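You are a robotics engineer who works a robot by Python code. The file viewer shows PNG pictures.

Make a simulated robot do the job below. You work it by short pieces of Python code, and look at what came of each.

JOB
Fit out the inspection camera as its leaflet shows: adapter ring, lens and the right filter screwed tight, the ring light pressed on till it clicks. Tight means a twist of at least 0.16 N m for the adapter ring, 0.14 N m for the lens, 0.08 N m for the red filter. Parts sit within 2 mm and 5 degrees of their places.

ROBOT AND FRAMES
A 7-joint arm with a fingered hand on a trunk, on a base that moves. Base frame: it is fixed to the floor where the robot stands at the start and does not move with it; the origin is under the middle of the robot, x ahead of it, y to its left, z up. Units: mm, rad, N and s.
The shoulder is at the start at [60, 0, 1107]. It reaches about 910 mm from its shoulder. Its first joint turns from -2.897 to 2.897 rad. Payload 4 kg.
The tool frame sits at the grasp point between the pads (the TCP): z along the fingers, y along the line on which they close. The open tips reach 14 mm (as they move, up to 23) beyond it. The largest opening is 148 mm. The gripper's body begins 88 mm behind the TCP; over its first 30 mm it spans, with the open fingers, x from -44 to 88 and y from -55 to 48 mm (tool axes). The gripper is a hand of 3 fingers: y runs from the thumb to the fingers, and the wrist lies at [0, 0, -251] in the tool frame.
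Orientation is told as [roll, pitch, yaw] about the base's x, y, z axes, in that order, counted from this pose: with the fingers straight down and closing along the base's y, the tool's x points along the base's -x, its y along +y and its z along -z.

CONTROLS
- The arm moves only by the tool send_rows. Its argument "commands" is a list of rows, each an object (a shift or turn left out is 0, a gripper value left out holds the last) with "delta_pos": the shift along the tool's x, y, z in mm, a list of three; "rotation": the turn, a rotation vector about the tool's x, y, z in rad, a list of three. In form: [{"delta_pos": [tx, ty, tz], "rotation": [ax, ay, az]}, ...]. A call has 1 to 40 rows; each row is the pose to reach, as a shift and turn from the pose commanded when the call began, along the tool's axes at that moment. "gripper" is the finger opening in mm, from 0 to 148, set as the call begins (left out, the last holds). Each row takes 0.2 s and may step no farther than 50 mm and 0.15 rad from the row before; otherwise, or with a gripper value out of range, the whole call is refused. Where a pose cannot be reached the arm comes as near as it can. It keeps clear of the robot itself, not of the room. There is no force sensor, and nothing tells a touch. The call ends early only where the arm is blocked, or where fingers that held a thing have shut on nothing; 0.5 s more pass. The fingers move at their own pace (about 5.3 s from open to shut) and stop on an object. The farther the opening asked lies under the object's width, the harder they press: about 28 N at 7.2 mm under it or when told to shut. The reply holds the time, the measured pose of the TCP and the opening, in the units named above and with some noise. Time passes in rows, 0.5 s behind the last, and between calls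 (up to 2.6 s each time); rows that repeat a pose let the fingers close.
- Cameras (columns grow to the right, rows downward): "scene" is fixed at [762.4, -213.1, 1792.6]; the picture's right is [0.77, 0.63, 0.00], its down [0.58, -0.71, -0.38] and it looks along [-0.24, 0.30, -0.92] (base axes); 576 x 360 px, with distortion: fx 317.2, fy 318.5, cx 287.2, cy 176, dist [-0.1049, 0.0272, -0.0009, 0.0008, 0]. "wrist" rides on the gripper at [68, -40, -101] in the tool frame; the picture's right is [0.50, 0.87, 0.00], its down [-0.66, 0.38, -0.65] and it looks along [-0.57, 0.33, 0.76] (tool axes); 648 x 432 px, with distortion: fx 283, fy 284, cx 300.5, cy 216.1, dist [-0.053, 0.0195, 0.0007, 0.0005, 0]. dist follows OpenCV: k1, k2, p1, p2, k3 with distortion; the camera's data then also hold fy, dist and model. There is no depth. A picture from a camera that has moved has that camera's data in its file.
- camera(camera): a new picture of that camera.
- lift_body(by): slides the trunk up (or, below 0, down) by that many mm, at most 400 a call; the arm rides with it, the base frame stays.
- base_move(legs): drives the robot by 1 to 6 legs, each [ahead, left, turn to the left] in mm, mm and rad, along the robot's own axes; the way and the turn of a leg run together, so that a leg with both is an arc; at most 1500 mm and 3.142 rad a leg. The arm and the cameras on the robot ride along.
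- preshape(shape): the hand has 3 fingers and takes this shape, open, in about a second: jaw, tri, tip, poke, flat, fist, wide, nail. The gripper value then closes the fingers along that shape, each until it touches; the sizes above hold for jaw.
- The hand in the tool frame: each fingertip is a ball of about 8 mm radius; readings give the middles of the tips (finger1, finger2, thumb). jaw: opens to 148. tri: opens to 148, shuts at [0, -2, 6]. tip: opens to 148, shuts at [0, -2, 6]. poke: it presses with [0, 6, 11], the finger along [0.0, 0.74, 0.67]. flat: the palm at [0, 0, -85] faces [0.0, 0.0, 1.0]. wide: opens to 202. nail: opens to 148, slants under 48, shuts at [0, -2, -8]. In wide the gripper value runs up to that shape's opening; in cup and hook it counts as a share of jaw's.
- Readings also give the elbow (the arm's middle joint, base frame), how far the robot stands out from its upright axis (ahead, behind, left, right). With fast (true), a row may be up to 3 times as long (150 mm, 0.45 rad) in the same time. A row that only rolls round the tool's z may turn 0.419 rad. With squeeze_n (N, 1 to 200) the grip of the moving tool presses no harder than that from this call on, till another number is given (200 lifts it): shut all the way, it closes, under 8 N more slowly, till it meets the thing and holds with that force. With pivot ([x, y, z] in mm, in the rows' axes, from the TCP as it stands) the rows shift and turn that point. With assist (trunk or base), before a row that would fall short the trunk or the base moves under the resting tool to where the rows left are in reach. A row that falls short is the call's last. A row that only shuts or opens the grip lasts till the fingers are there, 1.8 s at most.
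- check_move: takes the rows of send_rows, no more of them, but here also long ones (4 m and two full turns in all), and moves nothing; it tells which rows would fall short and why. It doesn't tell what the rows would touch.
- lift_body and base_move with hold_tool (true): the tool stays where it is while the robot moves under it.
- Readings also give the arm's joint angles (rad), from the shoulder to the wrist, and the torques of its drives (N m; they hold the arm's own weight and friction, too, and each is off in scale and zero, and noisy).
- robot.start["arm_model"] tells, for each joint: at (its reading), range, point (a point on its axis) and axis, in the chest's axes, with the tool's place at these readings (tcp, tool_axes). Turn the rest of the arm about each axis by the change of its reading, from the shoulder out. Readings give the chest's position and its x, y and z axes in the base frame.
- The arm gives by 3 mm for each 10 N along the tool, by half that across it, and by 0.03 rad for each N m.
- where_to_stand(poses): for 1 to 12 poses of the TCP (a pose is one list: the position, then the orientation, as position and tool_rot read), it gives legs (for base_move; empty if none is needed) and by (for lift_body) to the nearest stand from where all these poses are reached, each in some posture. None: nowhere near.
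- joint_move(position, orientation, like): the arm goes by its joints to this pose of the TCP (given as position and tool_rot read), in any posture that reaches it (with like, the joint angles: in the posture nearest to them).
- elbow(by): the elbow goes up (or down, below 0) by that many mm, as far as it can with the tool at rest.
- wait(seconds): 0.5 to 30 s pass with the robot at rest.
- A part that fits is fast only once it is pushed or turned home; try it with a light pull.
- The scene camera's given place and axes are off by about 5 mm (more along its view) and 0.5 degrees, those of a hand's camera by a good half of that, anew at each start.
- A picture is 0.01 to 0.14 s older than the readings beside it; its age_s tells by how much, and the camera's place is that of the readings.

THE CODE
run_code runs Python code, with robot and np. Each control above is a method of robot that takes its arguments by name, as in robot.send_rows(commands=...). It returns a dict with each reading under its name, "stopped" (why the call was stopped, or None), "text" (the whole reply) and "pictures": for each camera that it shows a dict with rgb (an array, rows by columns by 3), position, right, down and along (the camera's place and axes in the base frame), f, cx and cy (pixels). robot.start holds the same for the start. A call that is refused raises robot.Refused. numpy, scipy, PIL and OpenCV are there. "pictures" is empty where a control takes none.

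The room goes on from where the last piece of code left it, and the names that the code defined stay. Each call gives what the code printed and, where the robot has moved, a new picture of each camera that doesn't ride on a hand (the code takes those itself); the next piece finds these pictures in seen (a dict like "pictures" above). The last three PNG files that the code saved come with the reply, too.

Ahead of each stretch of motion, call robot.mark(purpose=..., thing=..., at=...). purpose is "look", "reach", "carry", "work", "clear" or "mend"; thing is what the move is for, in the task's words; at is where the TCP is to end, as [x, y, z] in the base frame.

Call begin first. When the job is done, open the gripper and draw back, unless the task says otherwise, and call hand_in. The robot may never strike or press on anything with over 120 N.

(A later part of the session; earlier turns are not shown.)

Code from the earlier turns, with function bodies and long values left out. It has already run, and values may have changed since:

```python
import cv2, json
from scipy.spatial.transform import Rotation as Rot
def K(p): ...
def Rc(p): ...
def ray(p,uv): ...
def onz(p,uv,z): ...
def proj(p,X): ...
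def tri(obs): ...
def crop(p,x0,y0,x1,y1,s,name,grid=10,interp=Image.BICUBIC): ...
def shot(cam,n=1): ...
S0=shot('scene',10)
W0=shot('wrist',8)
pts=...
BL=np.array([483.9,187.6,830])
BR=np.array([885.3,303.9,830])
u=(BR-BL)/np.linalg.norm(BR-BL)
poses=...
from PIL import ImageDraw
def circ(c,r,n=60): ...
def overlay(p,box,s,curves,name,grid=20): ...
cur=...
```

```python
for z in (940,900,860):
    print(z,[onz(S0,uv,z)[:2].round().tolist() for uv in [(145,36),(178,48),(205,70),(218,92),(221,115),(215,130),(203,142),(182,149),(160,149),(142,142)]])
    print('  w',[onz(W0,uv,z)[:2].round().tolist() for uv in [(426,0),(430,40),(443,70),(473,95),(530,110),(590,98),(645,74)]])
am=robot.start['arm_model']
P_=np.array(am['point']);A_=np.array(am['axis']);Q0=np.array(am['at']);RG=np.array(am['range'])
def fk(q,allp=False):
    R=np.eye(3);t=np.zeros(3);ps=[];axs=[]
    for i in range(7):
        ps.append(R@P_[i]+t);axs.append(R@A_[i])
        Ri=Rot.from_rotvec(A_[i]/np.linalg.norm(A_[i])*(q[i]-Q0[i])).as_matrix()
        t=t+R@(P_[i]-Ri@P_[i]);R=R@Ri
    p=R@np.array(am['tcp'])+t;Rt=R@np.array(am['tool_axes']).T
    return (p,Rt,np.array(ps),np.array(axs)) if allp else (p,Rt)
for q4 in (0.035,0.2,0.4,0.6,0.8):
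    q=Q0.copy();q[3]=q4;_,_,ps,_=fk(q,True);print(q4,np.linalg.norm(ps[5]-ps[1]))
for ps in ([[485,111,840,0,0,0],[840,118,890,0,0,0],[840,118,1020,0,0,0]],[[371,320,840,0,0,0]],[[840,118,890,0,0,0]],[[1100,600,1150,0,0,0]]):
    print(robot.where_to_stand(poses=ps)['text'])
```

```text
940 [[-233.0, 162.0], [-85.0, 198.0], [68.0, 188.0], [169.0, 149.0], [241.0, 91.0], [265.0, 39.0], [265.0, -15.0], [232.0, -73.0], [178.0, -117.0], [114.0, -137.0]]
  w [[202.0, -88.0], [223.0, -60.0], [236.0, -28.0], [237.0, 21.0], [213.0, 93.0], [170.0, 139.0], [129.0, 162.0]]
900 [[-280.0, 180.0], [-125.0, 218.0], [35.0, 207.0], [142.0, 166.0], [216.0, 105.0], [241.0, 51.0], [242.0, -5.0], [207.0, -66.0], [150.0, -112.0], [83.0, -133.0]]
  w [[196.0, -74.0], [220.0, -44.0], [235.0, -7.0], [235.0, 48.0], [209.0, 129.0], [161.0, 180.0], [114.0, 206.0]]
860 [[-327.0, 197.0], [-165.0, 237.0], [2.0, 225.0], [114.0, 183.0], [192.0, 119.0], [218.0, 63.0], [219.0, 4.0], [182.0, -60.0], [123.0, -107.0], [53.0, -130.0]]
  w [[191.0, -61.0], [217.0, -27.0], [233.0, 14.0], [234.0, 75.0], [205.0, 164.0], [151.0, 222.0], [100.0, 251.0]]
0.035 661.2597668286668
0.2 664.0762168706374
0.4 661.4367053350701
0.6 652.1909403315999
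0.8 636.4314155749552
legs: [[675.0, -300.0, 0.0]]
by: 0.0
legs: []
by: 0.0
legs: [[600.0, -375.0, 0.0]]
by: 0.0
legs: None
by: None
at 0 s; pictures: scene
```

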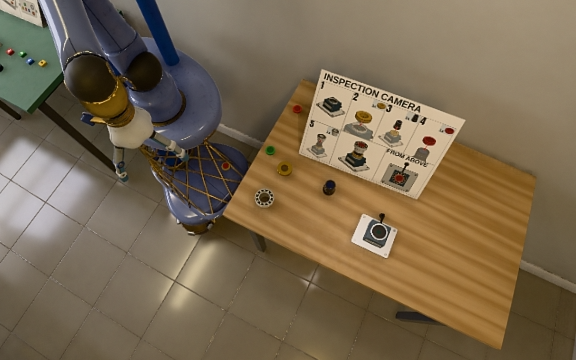

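```python
for z in (100,200,300):
    print(z,'w',[onz(W0,uv,z)[:2].round().tolist() for uv in [(330,0),(352,30),(370,32),(392,39),(392,44),(428,31)]])
    print('   s',[onz(S0,uv,z)[:2].round().tolist() for uv in [(151,170),(163,190),(170,212),(180,221),(197,224),(211,219),(222,214),(247,163),(235,148),(212,142)]])
print('wheel',[onz(S0,uv,40)[:2].round().tolist() for uv in [(177,222),(190,235),(205,232),(213,225)]])
print('leg w',[onz(W0,uv,0)[:2].round().tolist() for uv in [(299,56),(308,60),(408,94)]])
print('leg s',[onz(S0,uv,0)[:2].round().tolist() for uv in [(260,250.5),(263.5,252),(265.5,248)]])
crop(W0,260,0,440,150,7,'b.png',grid=10)
crop(S0,150,140,290,260,9,'a.png',grid=10)
```

```text
100 w [[247.0, -83.0], [279.0, 32.0], [252.0, 90.0], [229.0, 172.0], [241.0, 182.0], [144.0, 265.0]]
   s [[-335.0, -150.0], [-184.0, -189.0], [-55.0, -252.0], [26.0, -251.0], [112.0, -202.0], [152.0, -132.0], [180.0, -72.0], [80.0, 247.0], [-43.0, 275.0], [-181.0, 216.0]]
200 w [[247.0, -92.0], [277.0, 12.0], [252.0, 66.0], [230.0, 140.0], [241.0, 150.0], [153.0, 225.0]]
   s [[-271.0, -154.0], [-128.0, -190.0], [-7.0, -250.0], [70.0, -249.0], [150.0, -202.0], [188.0, -136.0], [214.0, -80.0], [120.0, 220.0], [5.0, 246.0], [-125.0, 190.0]]
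300 w [[247.0, -102.0], [274.0, -7.0], [251.0, 41.0], [232.0, 109.0], [242.0, 117.0], [162.0, 185.0]]
   s [[-206.0, -158.0], [-72.0, -192.0], [41.0, -247.0], [113.0, -247.0], [189.0, -203.0], [224.0, -141.0], [249.0, -88.0], [161.0, 193.0], [52.0, 217.0], [-69.0, 165.0]]
wheel [[-9.0, -268.0], [103.0, -272.0], [157.0, -205.0], [164.0, -146.0]]
leg w [[462.0, -78.0], [456.0, -39.0], [350.0, 404.0]]
leg s [[457.0, -81.0], [477.0, -75.0], [472.0, -51.0]]
at 0 s; pictures: b.png, a.png
```

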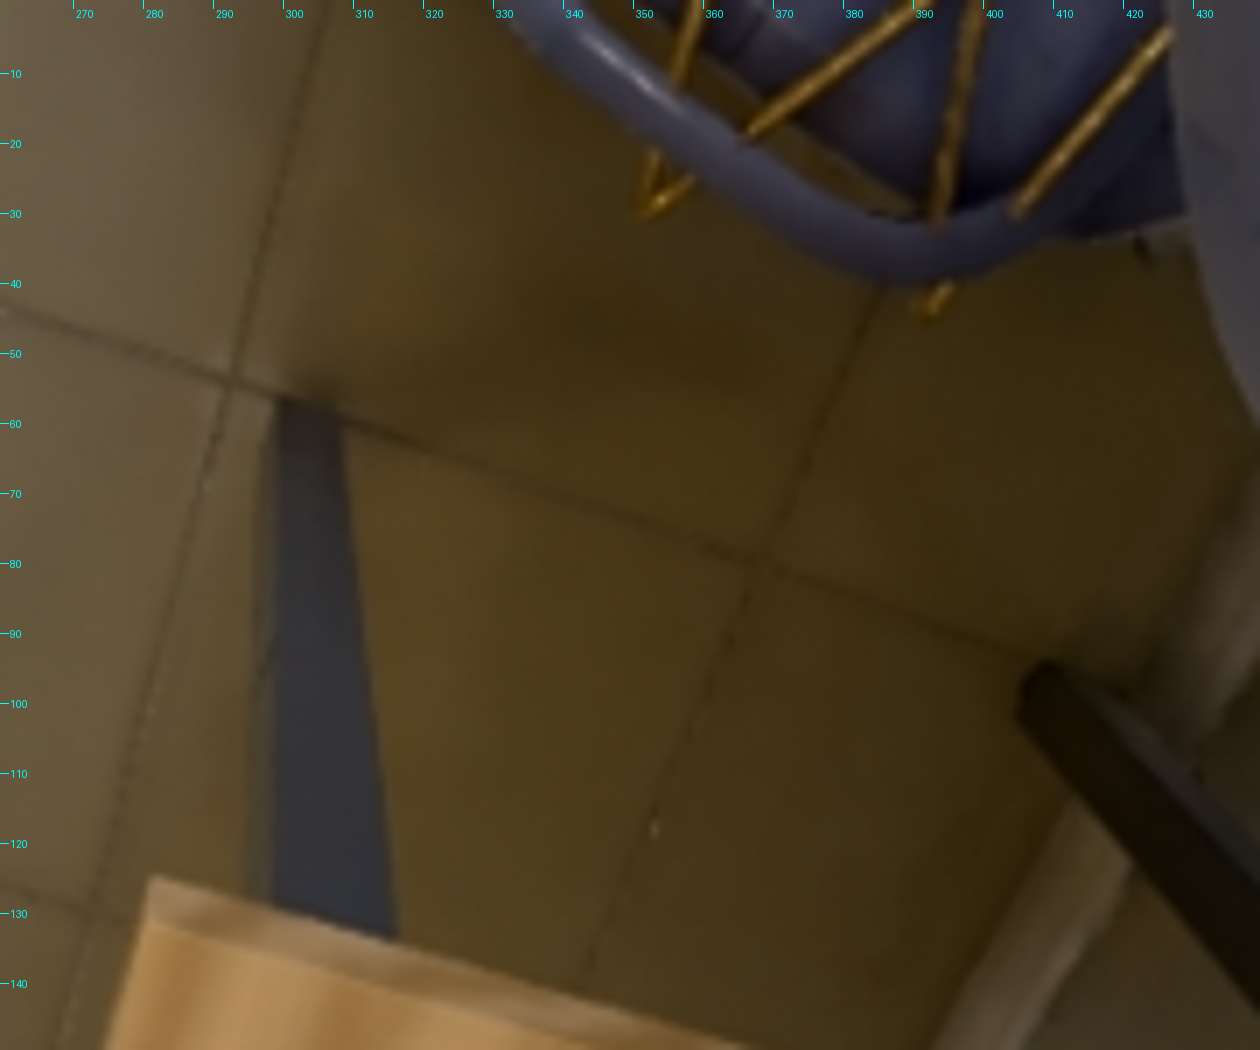

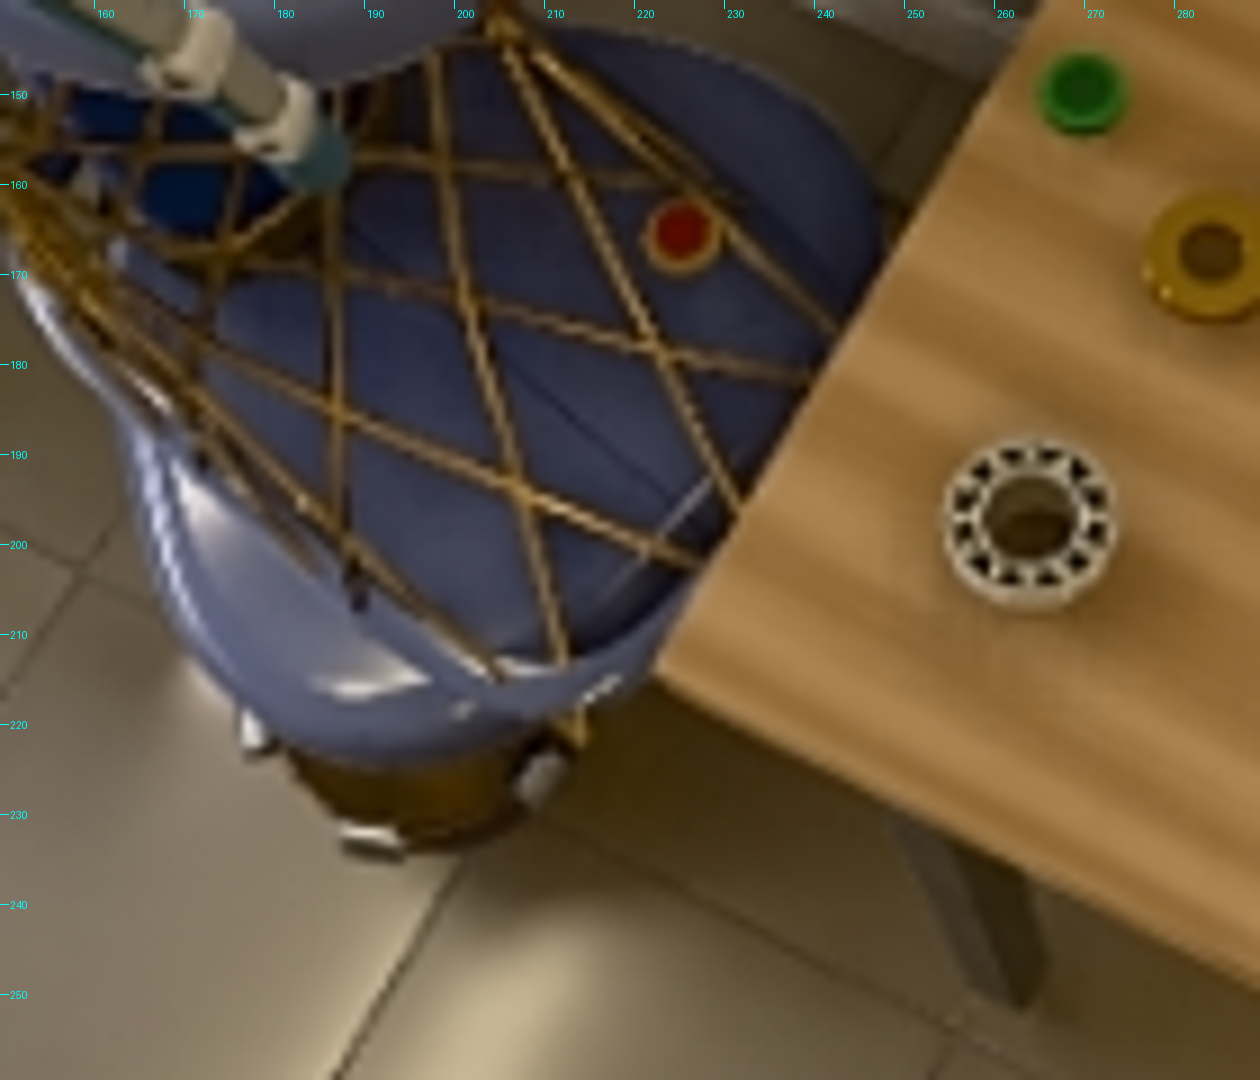

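```python
T1=np.array([431.8,-132.6]);TH=np.arctan2(203.1,881.2);U=np.array([np.cos(TH),np.sin(TH)]);V=np.array([-U[1],U[0]])
def tuv(x): x=np.array(x)[:2]-T1; return np.array([x@U,x@V])
def uvt(u,v): return T1+u*U+v*V
def R2(a): return np.array([[np.cos(a),-np.sin(a)],[np.sin(a),np.cos(a)]])
def Vm(t): return np.eye(2) if abs(t)<1e-6 else np.array([[np.sin(t),-(1-np.cos(t))],[1-np.cos(t),np.sin(t)]])/t
def arcleg(cur,tgt):
    t=tgt[2]-cur[2];al=np.linalg.solve(Vm(t),R2(-cur[2])@(np.array(tgt[:2])-cur[:2]))
    dm=[];dl=[]
    for s in np.linspace(0,1,60):
        c=tuv(np.array(cur[:2])+R2(cur[2])@Vm(t*s)@(al*s))
        dm.append(np.hypot(min(c[0],0),min(c[1],0)));dl.append(np.hypot(max(35-c[0],0,c[0]-80),max(38-c[1],0,c[1]-80)))
    return [float(al[0]),float(al[1]),float(t)],min(dm),min(dl)
for u,v,h in[(60,-290,80),(80,-295,85),(100,-300,90),(130,-305,90)]:
    print(u,v,h,arcleg([0,0,0],[*uvt(u,v),TH+np.radians(h)]))
```

```text
60 -290 80 ([101.85626189866953, -760.0764190574392, 1.6227887289473375], np.float64(273.8306563405286), np.float64(321.6980331904351))
80 -295 85 ([84.48407121057342, -791.4799581455105, 1.7100551915470539], np.float64(280.8478086752918), np.float64(328.2466898483055))
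100 -300 90 ([64.95340593874118, -823.9714924514701, 1.7973216541467703], np.float64(289.0398850635537), np.float64(336.01981800955207))
130 -305 90 ([88.33774710521693, -849.9176984611922, 1.7973216541467703], np.float64(289.0955874383253), np.float64(337.7109273515372))
at 0 s; pictures: none, as the robot has not moved
```

```python
robot.mark(purpose='reach',thing='adapter ring',at=[690,-70,1158])
leg=arcleg([0,0,0],[*uvt(85,-300),TH+np.radians(87)]);print(leg)
r=robot.base_move(legs=[leg[0]])
print(r['text'])
W1=shot('wrist',6)
crop(W1,0,0,648,432,2,'a.png',grid=50)
```

```text
([72.15259304767349, -805.0190820356465, 1.7449617765869405], np.float64(286.7691324660419), np.float64(334.06848633785165))
time: 4.9
position: [655.7, -43.6, 1159.9]
tool_rot: [0.0, -0.001, 1.773]
opening: 147.9
shape: jaw
fingertips: [[70.9, 40.8, 5.8], [-71.0, 41.0, 6.6], [-0.4, -82.4, 6.1]]
joint angles: [-0.143, -0.23, -0.574, 1.977, -0.127, 1.361, -1.963]
joint torques: [0.11, -4.02, 1.0, -6.93, -0.13, -0.04, 0.09]
elbow: [589.0, -360.5, 1440.0]
trunk travel left (down, up): [-542.0, 48.0]
robot x, y, heading: [567.1, -383.1, 1.775]
stands out: [397.0, 298.0, 329.0, 298.0]
chest position: [568.3, -382.8, 1106.8]
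chest axes: [[-0.2002, 0.9798, -0.0002], [-0.9798, -0.2002, -0.0006], [-0.0006, 0.0, 1.0]]
cut short: leg 1
at 5 s; pictures: scene, a.png
```

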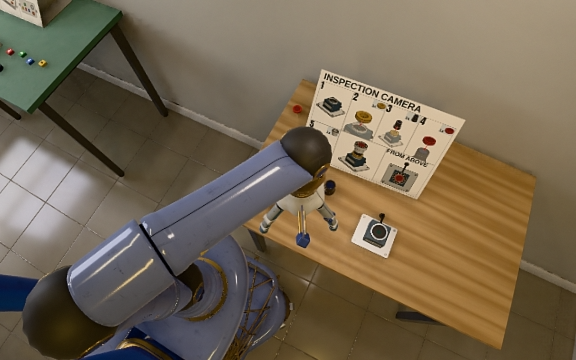

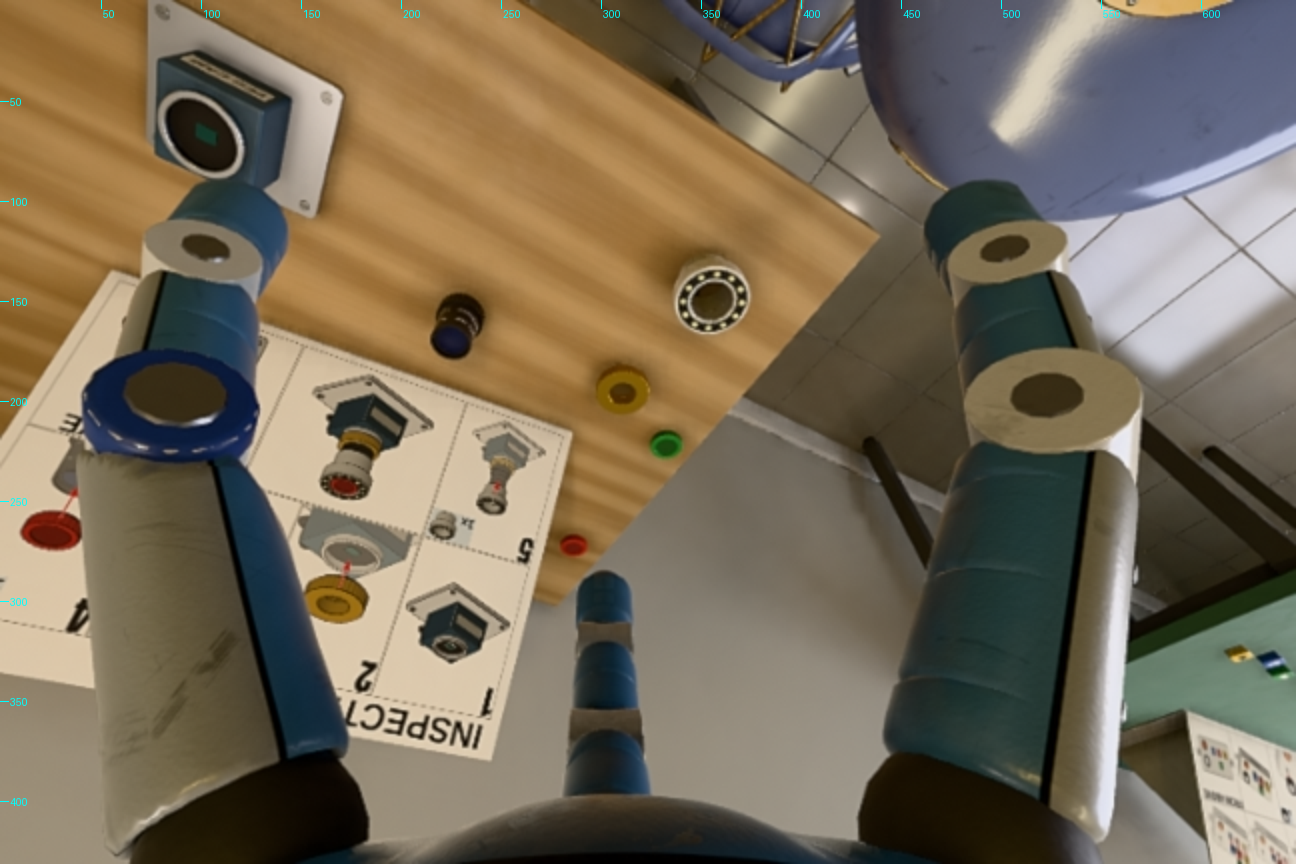

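```python
print(r['stopped'],{k:v for k,v in r.items() if k not in('pictures','text')}.keys(), r.get('cut short'))
print(tuv([568,-383]))
S1=shot('scene',10)
g0=cv2.cvtColor(S0['rgb'],cv2.COLOR_RGB2GRAY);g1=cv2.cvtColor(S1['rgb'],cv2.COLOR_RGB2GRAY)
for b in [(340,205,410,265),(380,90,470,190),(285,98,310,120),(480,300,530,355)]:
    wm=np.eye(2,3,dtype=np.float32)
    print(b,cv2.findTransformECC(g0[b[1]:b[3],b[0]:b[2]],g1[b[1]:b[3],b[0]:b[2]],wm,cv2.MOTION_TRANSLATION)[1][:,2])
crop(W1,60,0,190,120,10,'a.png')
crop(W1,200,115,390,290,7,'b.png')
crop(W1,130,170,290,340,7,None,grid=0).rotate(190).save('c.png')
```

```text
None dict_keys(['stopped', 'time', 'position', 'tool_rot', 'opening', 'shape', 'fingertips', 'joint angles', 'joint torques', 'elbow', 'trunk travel left (down, up)', 'robot x, y, heading', 'stands out', 'chest position', 'chest axes', 'cut short']) leg 1
[  76.48236997 -274.59251097]
(340, 205, 410, 265) [-0.01756987 -0.00012463]
(380, 90, 470, 190) [ 0.00466481 -0.03004217]
(285, 98, 310, 120) [-0.12128266  0.00933586]
(480, 300, 530, 355) [ 0.15523066 -0.14304937]
at 5 s; pictures: a.png, b.png, c.png
```

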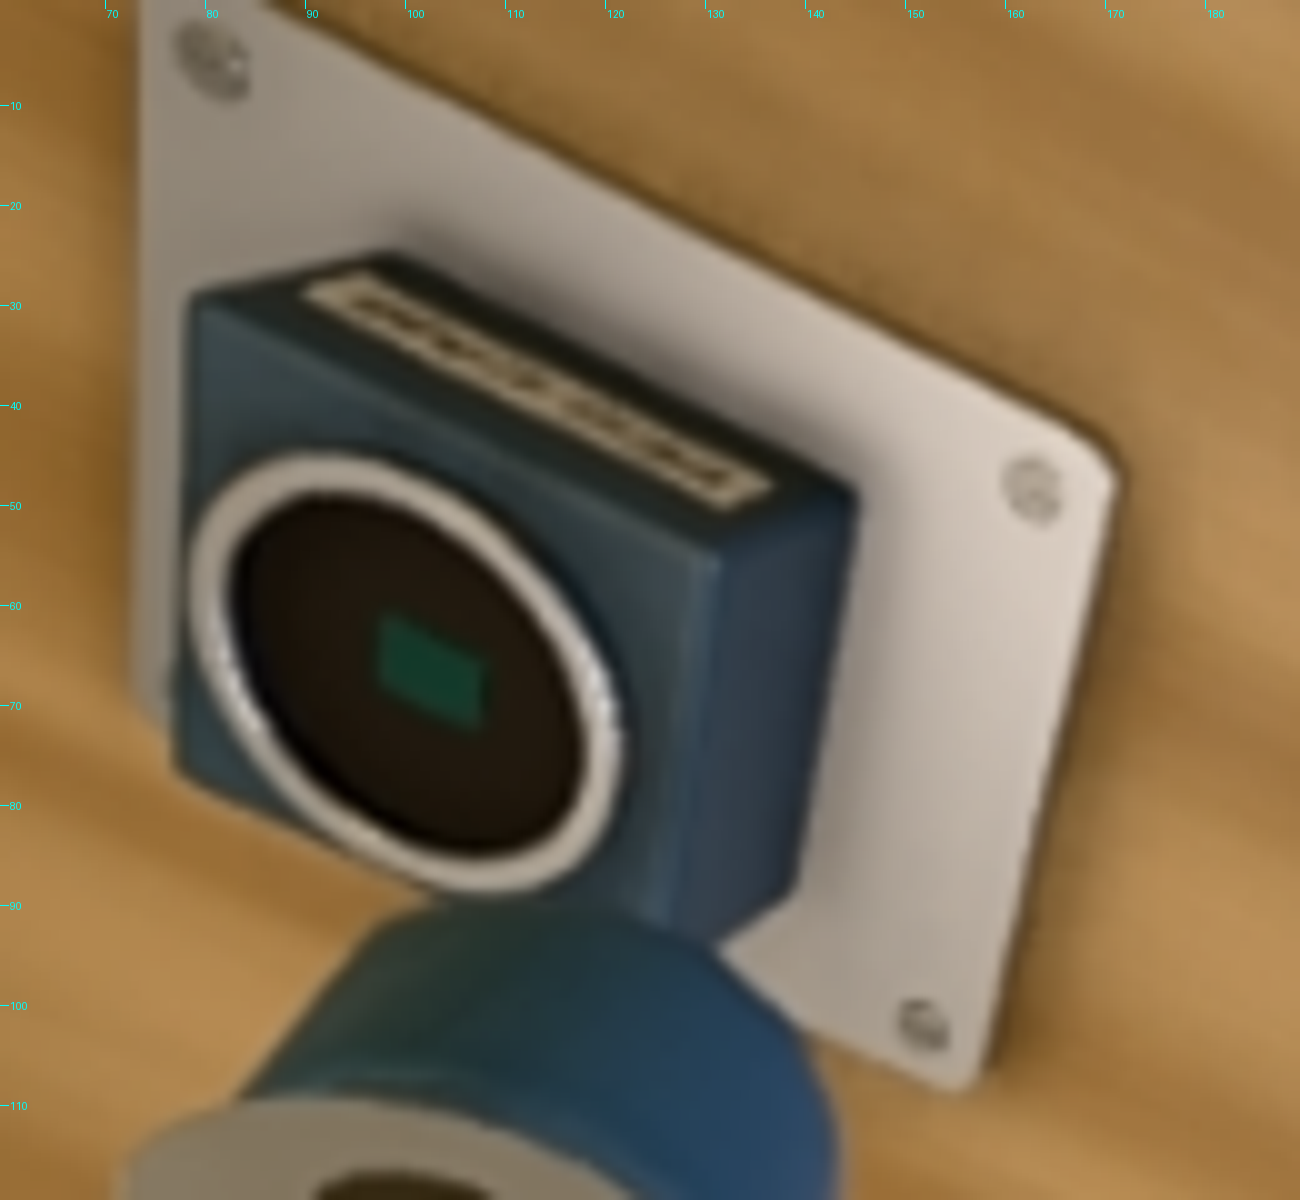

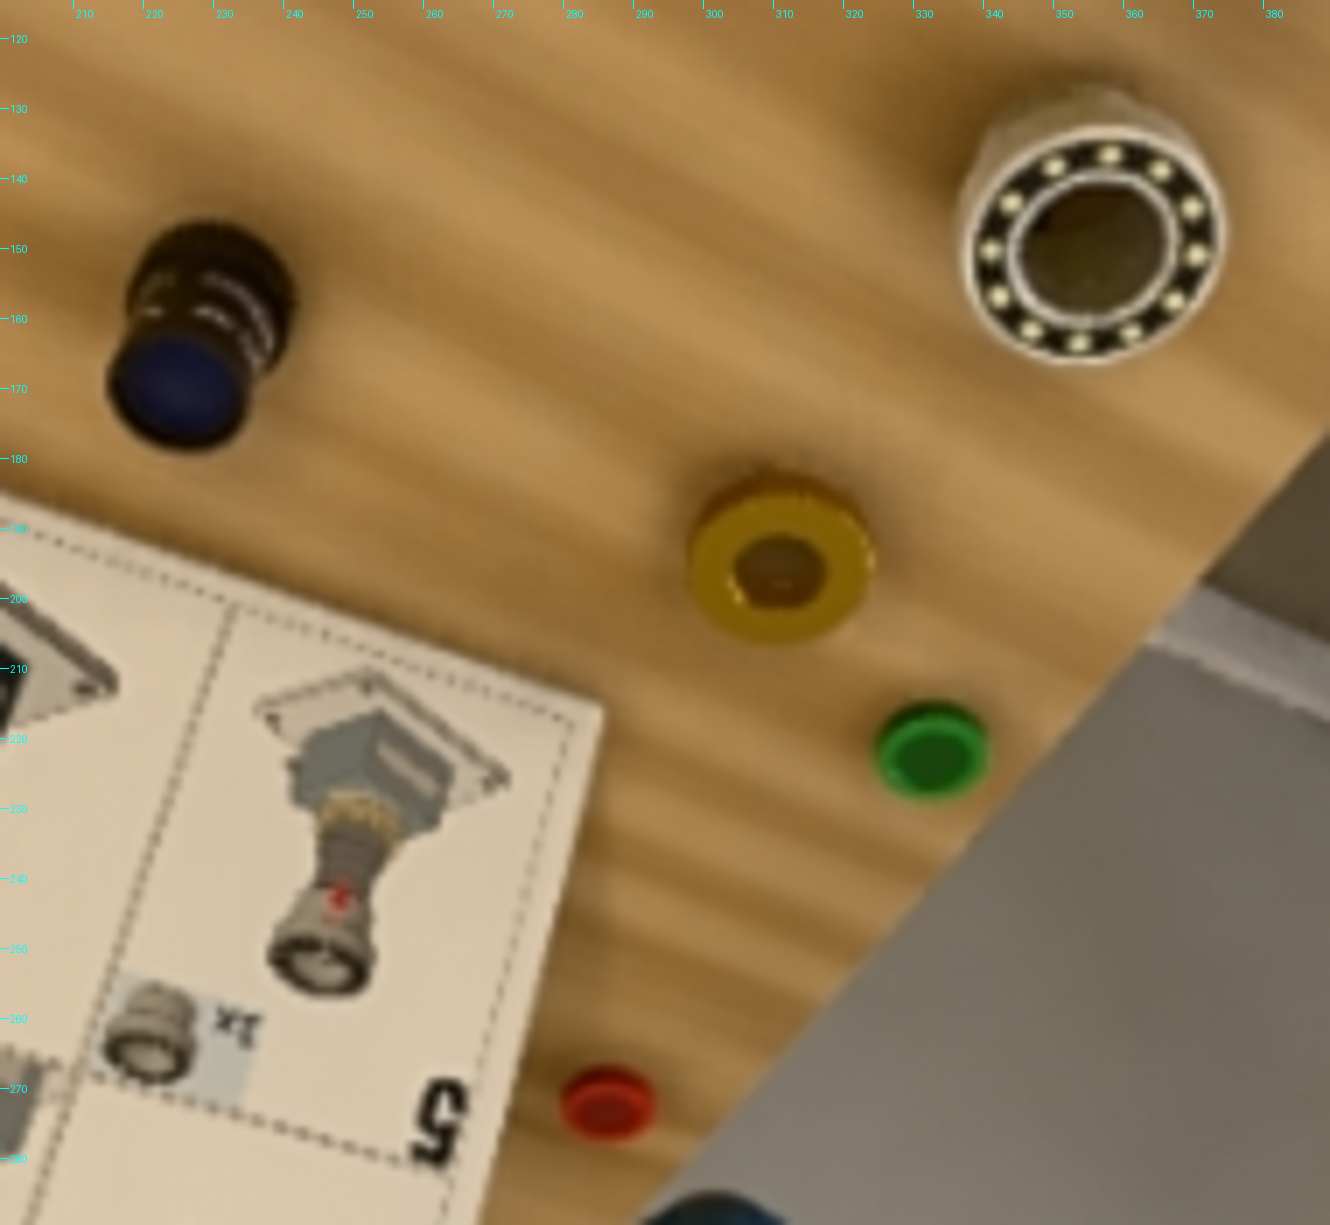

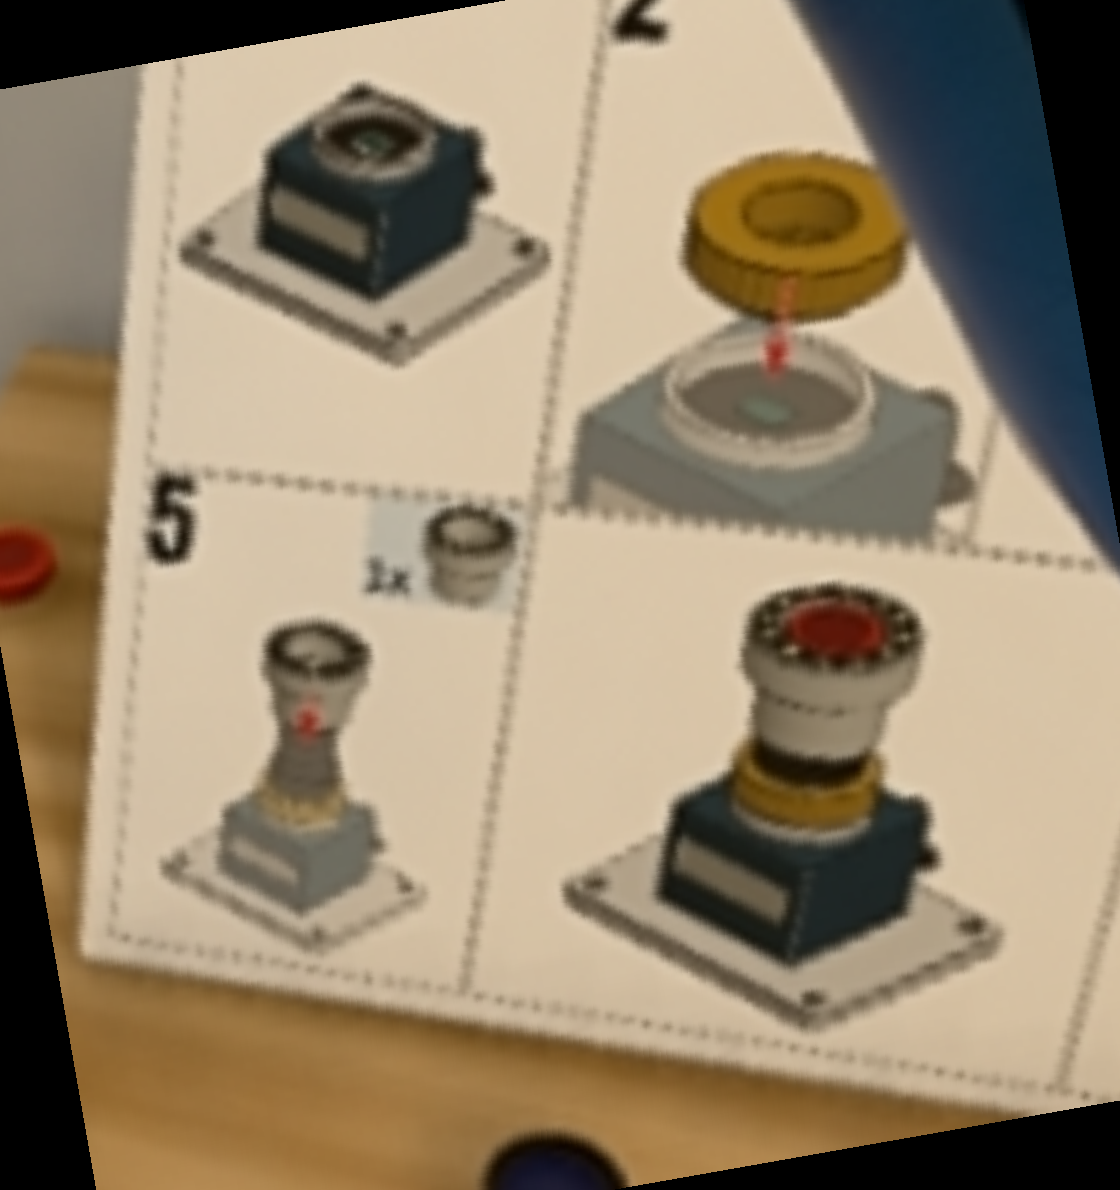

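```python
p1={'light':(355.8,149.9),'ring':(310.9,196),'green':(332.6,222.8),'lens':(225,170.3),'leafBL':(286,215.6)}
for k,c in p1.items():
    a,b=pts[k]
    print(k,*[(tri(o)[0].round(1),np.round(tri(o)[1],1)) for o in([(W0,b),(W1,c)],[(S0,a),(W0,b),(W1,c)])])
print('mount',tri([(S0,(378.6,231)),(W1,(100.5,67.2))]))
print('red',tri([(S0,(296.8,108.2)),(W1,(286.3,273.2))]))
print('leafTL',tri([(S0,(321,68.3)),(W1,(245,379.5))]))
print('screw',tri([(S0,(354.3,239.5)),(W1,(162.8,48.5))]),tri([(S0,(363.8,216.4)),(W1,(151.8,102.1))]),tri([(S0,(385,254.2)),(W1,(80.7,5.5))]))
for z in(865,875,885):print(onz(W1,(100.5,67.2),z))
```

```text
light (array([510.1,  -5.9, 865.9]), array([1., 1.])) (array([508.7,  -8.9, 867.4]), array([5. , 1.1, 4.1]))
ring (array([488. , 118.4, 839.4]), array([1.1, 1.1])) (array([486.6, 114.6, 841.9]), array([4.5, 0.5, 4.3]))
green (array([406.2, 141. , 833.3]), array([1.8, 1.8])) (array([405.3, 137.1, 835.9]), array([4.6, 0.3, 4.8]))
lens (array([643.1, 152.8, 873.9]), array([1.4, 1.4])) (array([641.7, 148.6, 876.1]), array([4.2, 1.3, 4.1]))
leafBL (array([486. , 193.7, 827.5]), array([1.2, 1.2])) (array([485.2, 190.4, 829.6]), array([3.1, 0.4, 3.3]))
mount (array([836.72774464, 110.88065751, 900.17595373]), [2.381005419357513, 2.3810054193575088])
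red (array([374.82339149, 321.09067776, 841.05964521]), [3.823221466596191, 3.8232214665961943])
leafTL (array([ 444.35046628,  331.28883134, 1088.82186124]), [2.6278983952827635, 2.6278983952827515])
screw (array([796.94214476,  58.72014171, 861.97272348]), [3.382266517382236, 3.3822665173822335]) (array([779.37025619, 132.17152845, 864.57402359]), [1.981539813627974, 1.9815398136281566]) (array([895.10987836,  85.723201  , 846.48560824]), [4.1357150714829025, 4.135715071482982])
[847.56147704 133.95015287 865.        ]
[844.08583919 127.9665839  875.        ]
[840.61020133 121.98301492 885.        ]
at 5 s; pictures: none, as the robot has not moved
```

```python
R0=np.diag([-1.,1,-1])
def Rt(rpy): return Rot.from_euler('xyz',rpy).as_matrix()@R0
LOG=[]
class C: pass
C.p=np.array(r['position'],float);C.rpy=np.array([0,0,r['tool_rot'][2]],float);C.last=r
def show(r):
    print('t',r['time'],'pos',r['position'],'rot',r['tool_rot'],'open',r['opening'],'stopped',r['stopped'])
    print('  meas-cmd',(np.array(r['position'])-C.p).round(1),Rot.from_matrix(Rt(r['tool_rot'])@Rt(C.rpy).T).as_rotvec().round(4),'tips',r['fingertips'])
    print('  q',r['joint angles'],'tau',r['joint torques'],'trunk',r['trunk travel left (down, up)'][1])
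    ex={k:v for k,v in r.items() if k not in robot.start}
    if ex: print('  EXTRA',ex)
def mkrows(poses):
    Rb=Rt(C.rpy);rows=[];prev=np.zeros(3)
    for p in poses:
        rv=Rot.from_matrix(Rb.T@Rt(p[3:])).as_rotvec();n=np.linalg.norm(rv)
        if n>1e-6:
            rv=min([rv+k*2*np.pi*rv/n for k in(-1,0,1)],key=lambda x:np.linalg.norm(x-prev))
        prev=rv
        rows.append({'delta_pos':(Rb.T@(np.array(p[:3])-C.p)).tolist(),'rotation':rv.tolist()})
    return rows
def full(w): return np.array([w[0],w[1],w[2],0,0,w[3]],float) if len(w)==4 else np.array(w,float)
def path(wps,v=30,w=0.11,ease=True,smooth=0):
    W=np.array([np.r_[C.p,C.rpy]]+[full(x) for x in wps])
    d=np.diff(W,axis=0);L=np.maximum(np.linalg.norm(d[:,:3],axis=1)/v,np.linalg.norm(d[:,3:],axis=1)/w)+1e-9
    s=np.r_[0,np.cumsum(L)];n=max(1,int(np.ceil(s[-1])))
    if ease and n>2: st=np.r_[.35,.7,np.ones(n-1),.7,.35]
    else: st=np.ones(n)
    t=np.cumsum(st)/st.sum()*s[-1]
    Pp=np.array([np.interp(t,s,W[:,i]) for i in range(6)]).T
    for _ in range(smooth):
        E=np.vstack([W[0],Pp]);Pp[:-1]=.25*E[:-2]+.5*E[1:-1]+.25*E[2:]
    return Pp
def send(poses,g=None,sq=None,quiet=False,**kw):
    rows=mkrows(poses)
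    if g is not None: kw['gripper']=g
    if sq is not None: kw['squeeze_n']=sq
    r=robot.send_rows(commands=rows,**kw)
    C.p=np.array(poses[-1][:3],float);C.rpy=np.array(poses[-1][3:],float);C.last=r
    LOG.append((C.p.copy(),C.rpy.copy(),{k:v for k,v in r.items() if k not in('pictures','text')}))
    if not quiet or r['stopped']: show(r)
    return r
def go(wps,g=None,sq=None,hold=0,quiet=False,**kw):
    Pp=path(wps,**kw);Pp=list(Pp)+[Pp[-1]]*hold
    return send(Pp,g,sq,quiet)
def check(wps): print(robot.check_move(commands=mkrows([full(x) for x in wps]))['text'])
VIEWS={}
def view(name,n=6):
    p=shot('wrist',n);p['tcp']=np.array(C.last['position']);p['rot']=np.array(C.last['tool_rot']);p['cmd']=np.r_[C.p,C.rpy];p['tips']=np.array(C.last['fingertips']);p['q']=np.array(C.last['joint angles']);VIEWS[name]=p;return p
W1=view('W1')
check([[545,62,1020,1.9],[487,116,900,2.0],[487,116,850,2.0],[843,125,900,2.4],[843,125,1030,2.4]])
robot.mark(purpose='reach',thing='adapter ring',at=[487,116,852])
r=go([[545,62,1020,1.9]],g=68)
W2=view('W2');crop(W2,0,0,648,432,2,'a.png',grid=50)
```

```text
every row is in reach
fingertips at the last pose, as now bent (base frame): [[868.0, 46.0, 1023.0], [764.0, 142.0, 1023.0], [899.0, 185.0, 1023.0]]
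t 7.2 pos [546.9, 62.3, 1017.6] rot [-0.004, 0.003, 1.896] open 67.8 stopped None
  meas-cmd [ 1.9  0.3 -2.4] [-0.0016 -0.0048 -0.004 ] tips [[36.9, 21.0, 6.2], [-35.8, 20.8, 5.2], [0.0, -41.7, 5.6]]
  q [-0.236, 0.225, -0.463, 1.995, 0.117, 0.949, -1.979] tau [0.3, -11.08, -0.92, -5.95, 0.05, -0.1, 0.03] trunk 48.0
  EXTRA {"joints allow a turn about the tool's z of": [5.934, -1.047]}
at 7 s; pictures: scene, a.png
```

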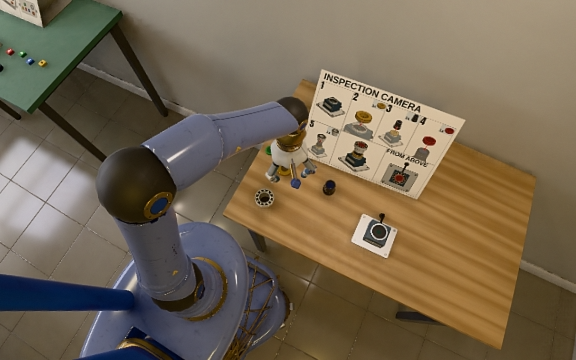

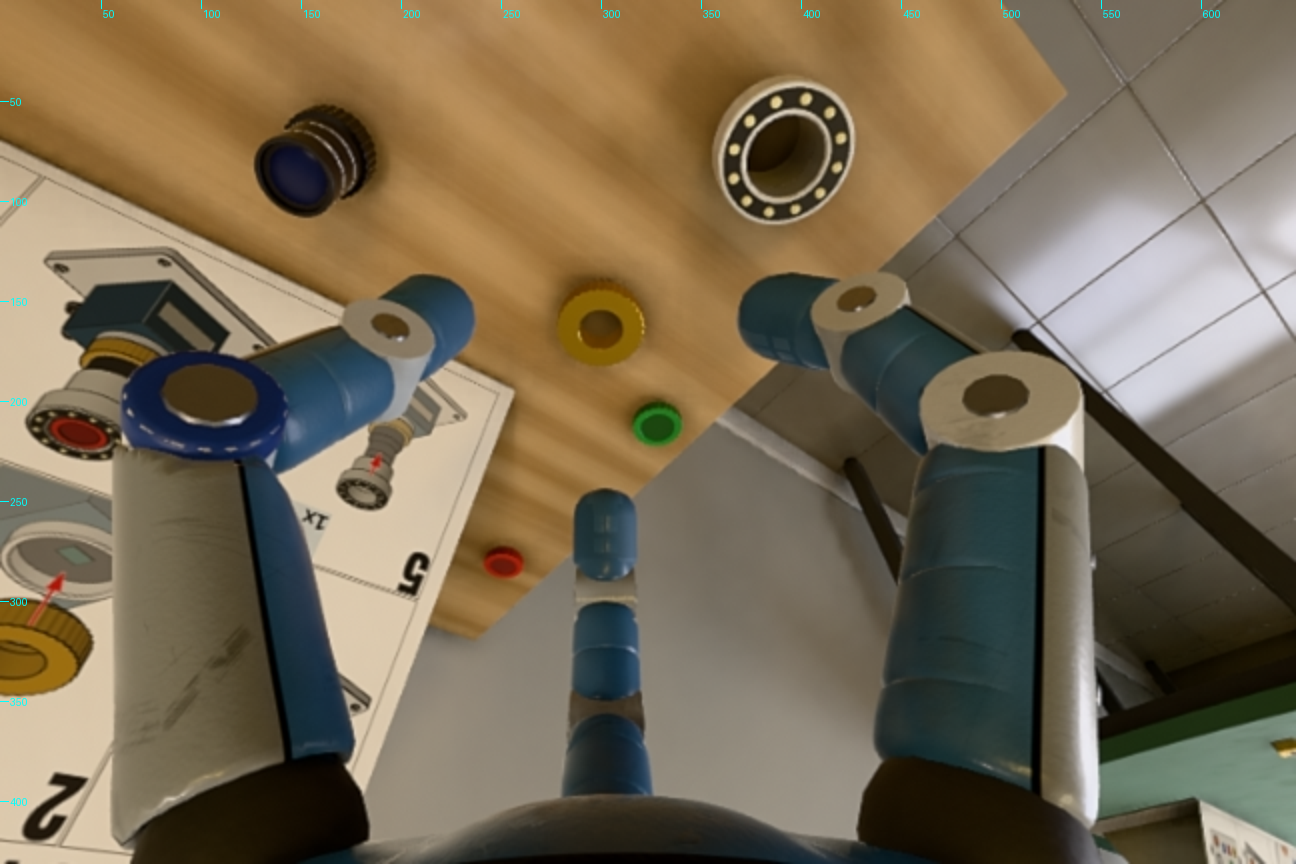

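```python
from scipy.ndimage import map_coordinates, gaussian_filter1d
from scipy.optimize import least_squares
def edges(p,c,r,win=3,n=72,ang=None,sign=0,wt=None,minG=3):
    a=np.linspace(0,2*np.pi,n,endpoint=False) if ang is None else np.array(ang)
    dirs=np.c_[np.cos(a),np.sin(a),0*a];c=np.array(c,float)
    q=proj(p,c+r*dirs);tq=proj(p,c+r*np.c_[np.cos(a+.01),np.sin(a+.01),0*a])-q
    nq=np.c_[tq[:,1],-tq[:,0]];nq/=np.linalg.norm(nq,axis=1)[:,None]
    nq*=np.sign(np.sum(nq*(proj(p,c+1.05*r*dirs)-q),1))[:,None]
    t=np.arange(-win-1,win+1.01,.1);out=[]
    for qi,ni in zip(q,nq):
        xy=qi+t[:,None]*ni
        if xy.min()<0 or xy[:,0].max()>p['rgb'].shape[1]-1 or xy[:,1].max()>p['rgb'].shape[0]-1: continue
        pr=np.array([map_coordinates(p['rgb'][...,k].astype(float),[xy[:,1],xy[:,0]],order=1) for k in range(3)])
        g=gaussian_filter1d(pr,5,axis=1,order=1)*10
        G=np.linalg.norm(g,axis=0) if sign==0 else sign*(np.array(wt if wt is not None else[.58,.58,.58])@g)
        G=G[10:-10];i=G.argmax()
        if G[i]>minG and 0<i<len(G)-1: out.append(xy[i+10])
    return np.array(out)
def onzs(p,uv,z):
    n=cv2.undistortPointsIter(np.array(uv,float)[:,None],K(p),np.array(p['dist'],float),None,None,(3,50,1e-9))[:,0]
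    d=np.c_[n,np.ones(len(n))]@Rc(p).T;o=np.array(p['position']);return o+d*((z-o[2])/d[:,2])[:,None]
def fitc(p,uv0,z,r,wins=(4,2,1.5),c=None,fixr=False,**kw):
    c=onz(p,uv0,z) if c is None else np.array([c[0],c[1],z],float)
    for w_ in wins:
        E=edges(p,c,r,w_,**kw);X=onzs(p,E,z)[:,:2];r_=r
        f=lambda x:np.linalg.norm(X-x[:2],axis=1)-(r_ if fixr else x[2])
        s=least_squares(f,[c[0],c[1],r],loss='cauchy',f_scale=.25);c=np.r_[s.x[:2],z];r=s.x[2]
    res=f(s.x);ok=np.abs(res)<max(.25,2.5*np.median(np.abs(res)))
    return dict(c=c,r=r,E=E[ok],rms=res[ok].std(),n=ok.sum(),uv=proj(p,c)[0])
def pf(n,f): print(n,f['c'].round(2),'r %.2f rms %.2f n %d'%(f['r'],f['rms'],f['n']),f['uv'].round(1))
OBS={}
def add(name,vn,f): OBS.setdefault(name,{})[vn]=f;pf(name+'@'+vn,f)
def multi(name,vns=None,views=None):
    views=views or VIEWS
    o={k:v for k,v in OBS[name].items() if vns is None or k in vns};f0=list(o.values())[-1]
    def f(x): return np.concatenate([np.linalg.norm(onzs(views[vn],g['E'],x[2])[:,:2]-x[:2],axis=1)-x[3] for vn,g in o.items()])
    s=least_squares(f,np.r_[f0['c'],f0['r']]);print(name,s.x.round(2),'rms',s.fun.std().round(2));return s.x
add('ring_in','W1',fitc(W1,(310.9,196),840,11,sign=1));add('ring_in','W2',fitc(W2,(300,164),840,11,sign=1))
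add('light_in','W1',fitc(W1,(355.8,149.9),866,15.5,wins=(2,1.5),sign=1));add('light_in','W2',fitc(W2,(393,76.5),866,15.5,wins=(2,1.5),sign=1))
add('green_in','W1',fitc(W1,(332.6,222.8),834,11.5,wins=(1.5,1),sign=1,wt=[0,1,0]));add('green_in','W2',fitc(W2,(328.5,213),834,11.5,wins=(1.5,1),sign=1,wt=[0,1,0]))
add('mount_in','W1',fitc(W1,(100.5,67.2),875,20,wins=(3,2,1.5),sign=1))
for k in('ring_in','light_in','green_in'):multi(k)
crop(W2,260,125,360,235,10,'a.png');crop(W2,115,40,205,120,12,'b.png');crop(W2,345,25,440,120,10,'c.png')
```

```text
ring_in@W1 [487.22 119.74 840.  ] r 12.27 rms 0.29 n 61 [311.  196.3]
ring_in@W2 [484.92 119.4  840.  ] r 12.54 rms 0.13 n 56 [300.  164.4]
light_in@W1 [509.49  -4.41 866.  ] r 16.02 rms 0.16 n 71 [355.7 150.2]
light_in@W2 [507.    -4.78 866.  ] r 16.67 rms 0.11 n 71 [392.6  78.4]
green_in@W1 [404.38 143.31 834.  ] r 10.93 rms 0.25 n 57 [332.8 223.3]
green_in@W2 [402.3 142.4 834. ] r 11.31 rms 0.19 n 58 [328.3 213.4]
mount_in@W1 [843.94 128.84 875.  ] r 21.32 rms 0.16 n 65 [100.4  67.9]
ring_in [483.36 122.25 834.38  12.72] rms 0.81
light_in [507.66  -4.49 864.75  16.44] rms 0.95
green_in [410.11 138.04 843.47  10.86] rms 0.79
at 7 s; pictures: a.png, b.png, c.png
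```

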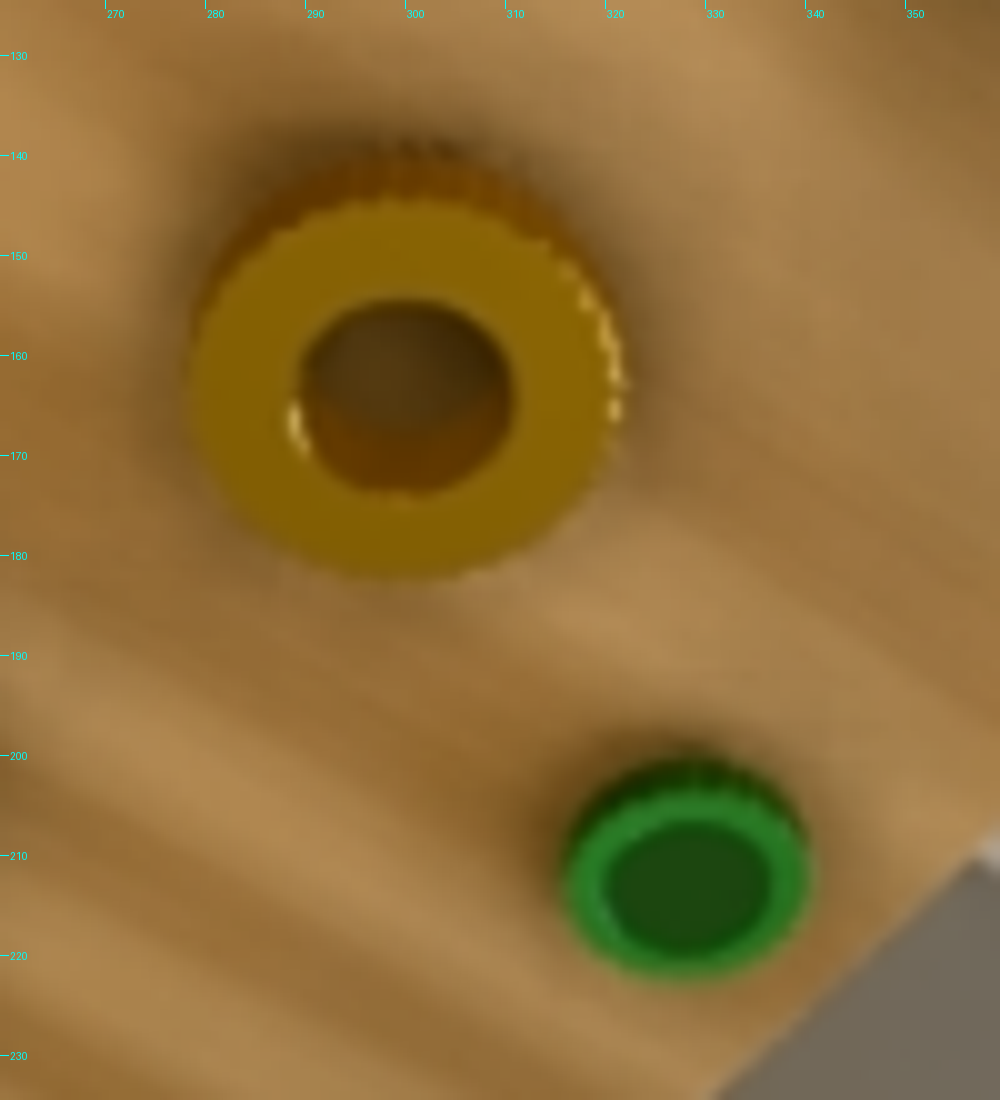

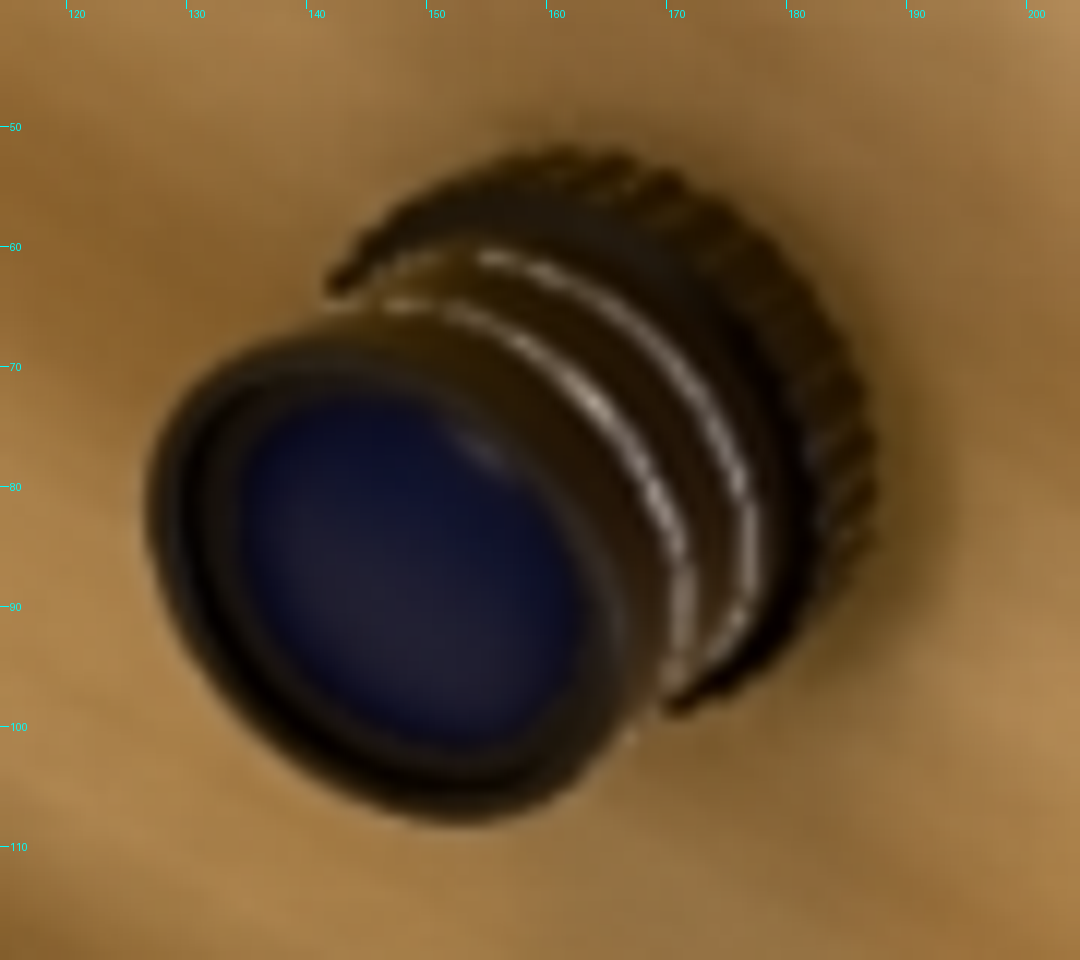

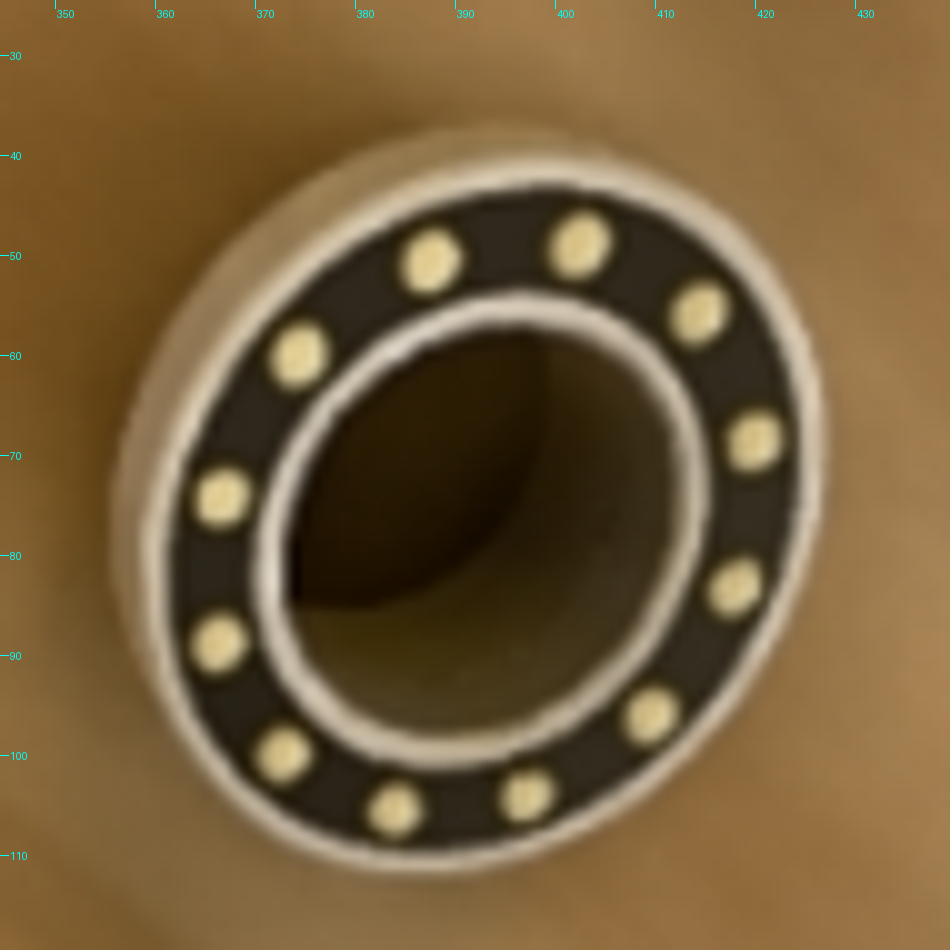

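```python
r=go([[492,113,915,2.1],[484,119.5,888,2.15]],v=25,smooth=1)
W3=view('W3');crop(W3,0,0,648,432,2,'a.png',grid=50)
print(W3['position'],W3['tcp']+Rt(W3['rot'])@[68,-40,-101])
for vn,p in VIEWS.items():
    R=Rt(p['rot']);print(vn,(R.T@(p['position']-p['tcp'])).round(2),Rot.from_matrix(R.T@Rc(p)).as_rotvec().round(4))
```

```text
t 9.6 pos [485.5, 120.7, 885.6] rot [0.006, 0.004, 2.146] open 67.9 stopped None
  meas-cmd [ 1.5  1.2 -2.4] [-0.0066  0.0028 -0.004 ] tips [[36.9, 21.0, 6.2], [-35.8, 20.8, 5.2], [0.0, -41.7, 5.6]]
  q [-0.188, 0.618, -0.293, 1.864, 0.267, 0.703, -2.206] tau [0.28, -16.37, -1.34, -4.81, 0.08, -0.08, 0.03] trunk 48.0
  EXTRA {"joints allow a turn about the tool's z of": [5.934, -1.92]}
[556.6  85.6 987.9] [556.3439772   86.0705913  986.62937666]
W1 [  68.72  -41.42 -100.67] [-0.6435 -0.3712  1.0028]
W2 [  68.56  -40.72 -102.93] [-0.6448 -0.3722  1.0017]
W3 [  68.54  -39.95 -102.27] [-0.6447 -0.3727  0.9998]
at 10 s; pictures: scene, a.png
```

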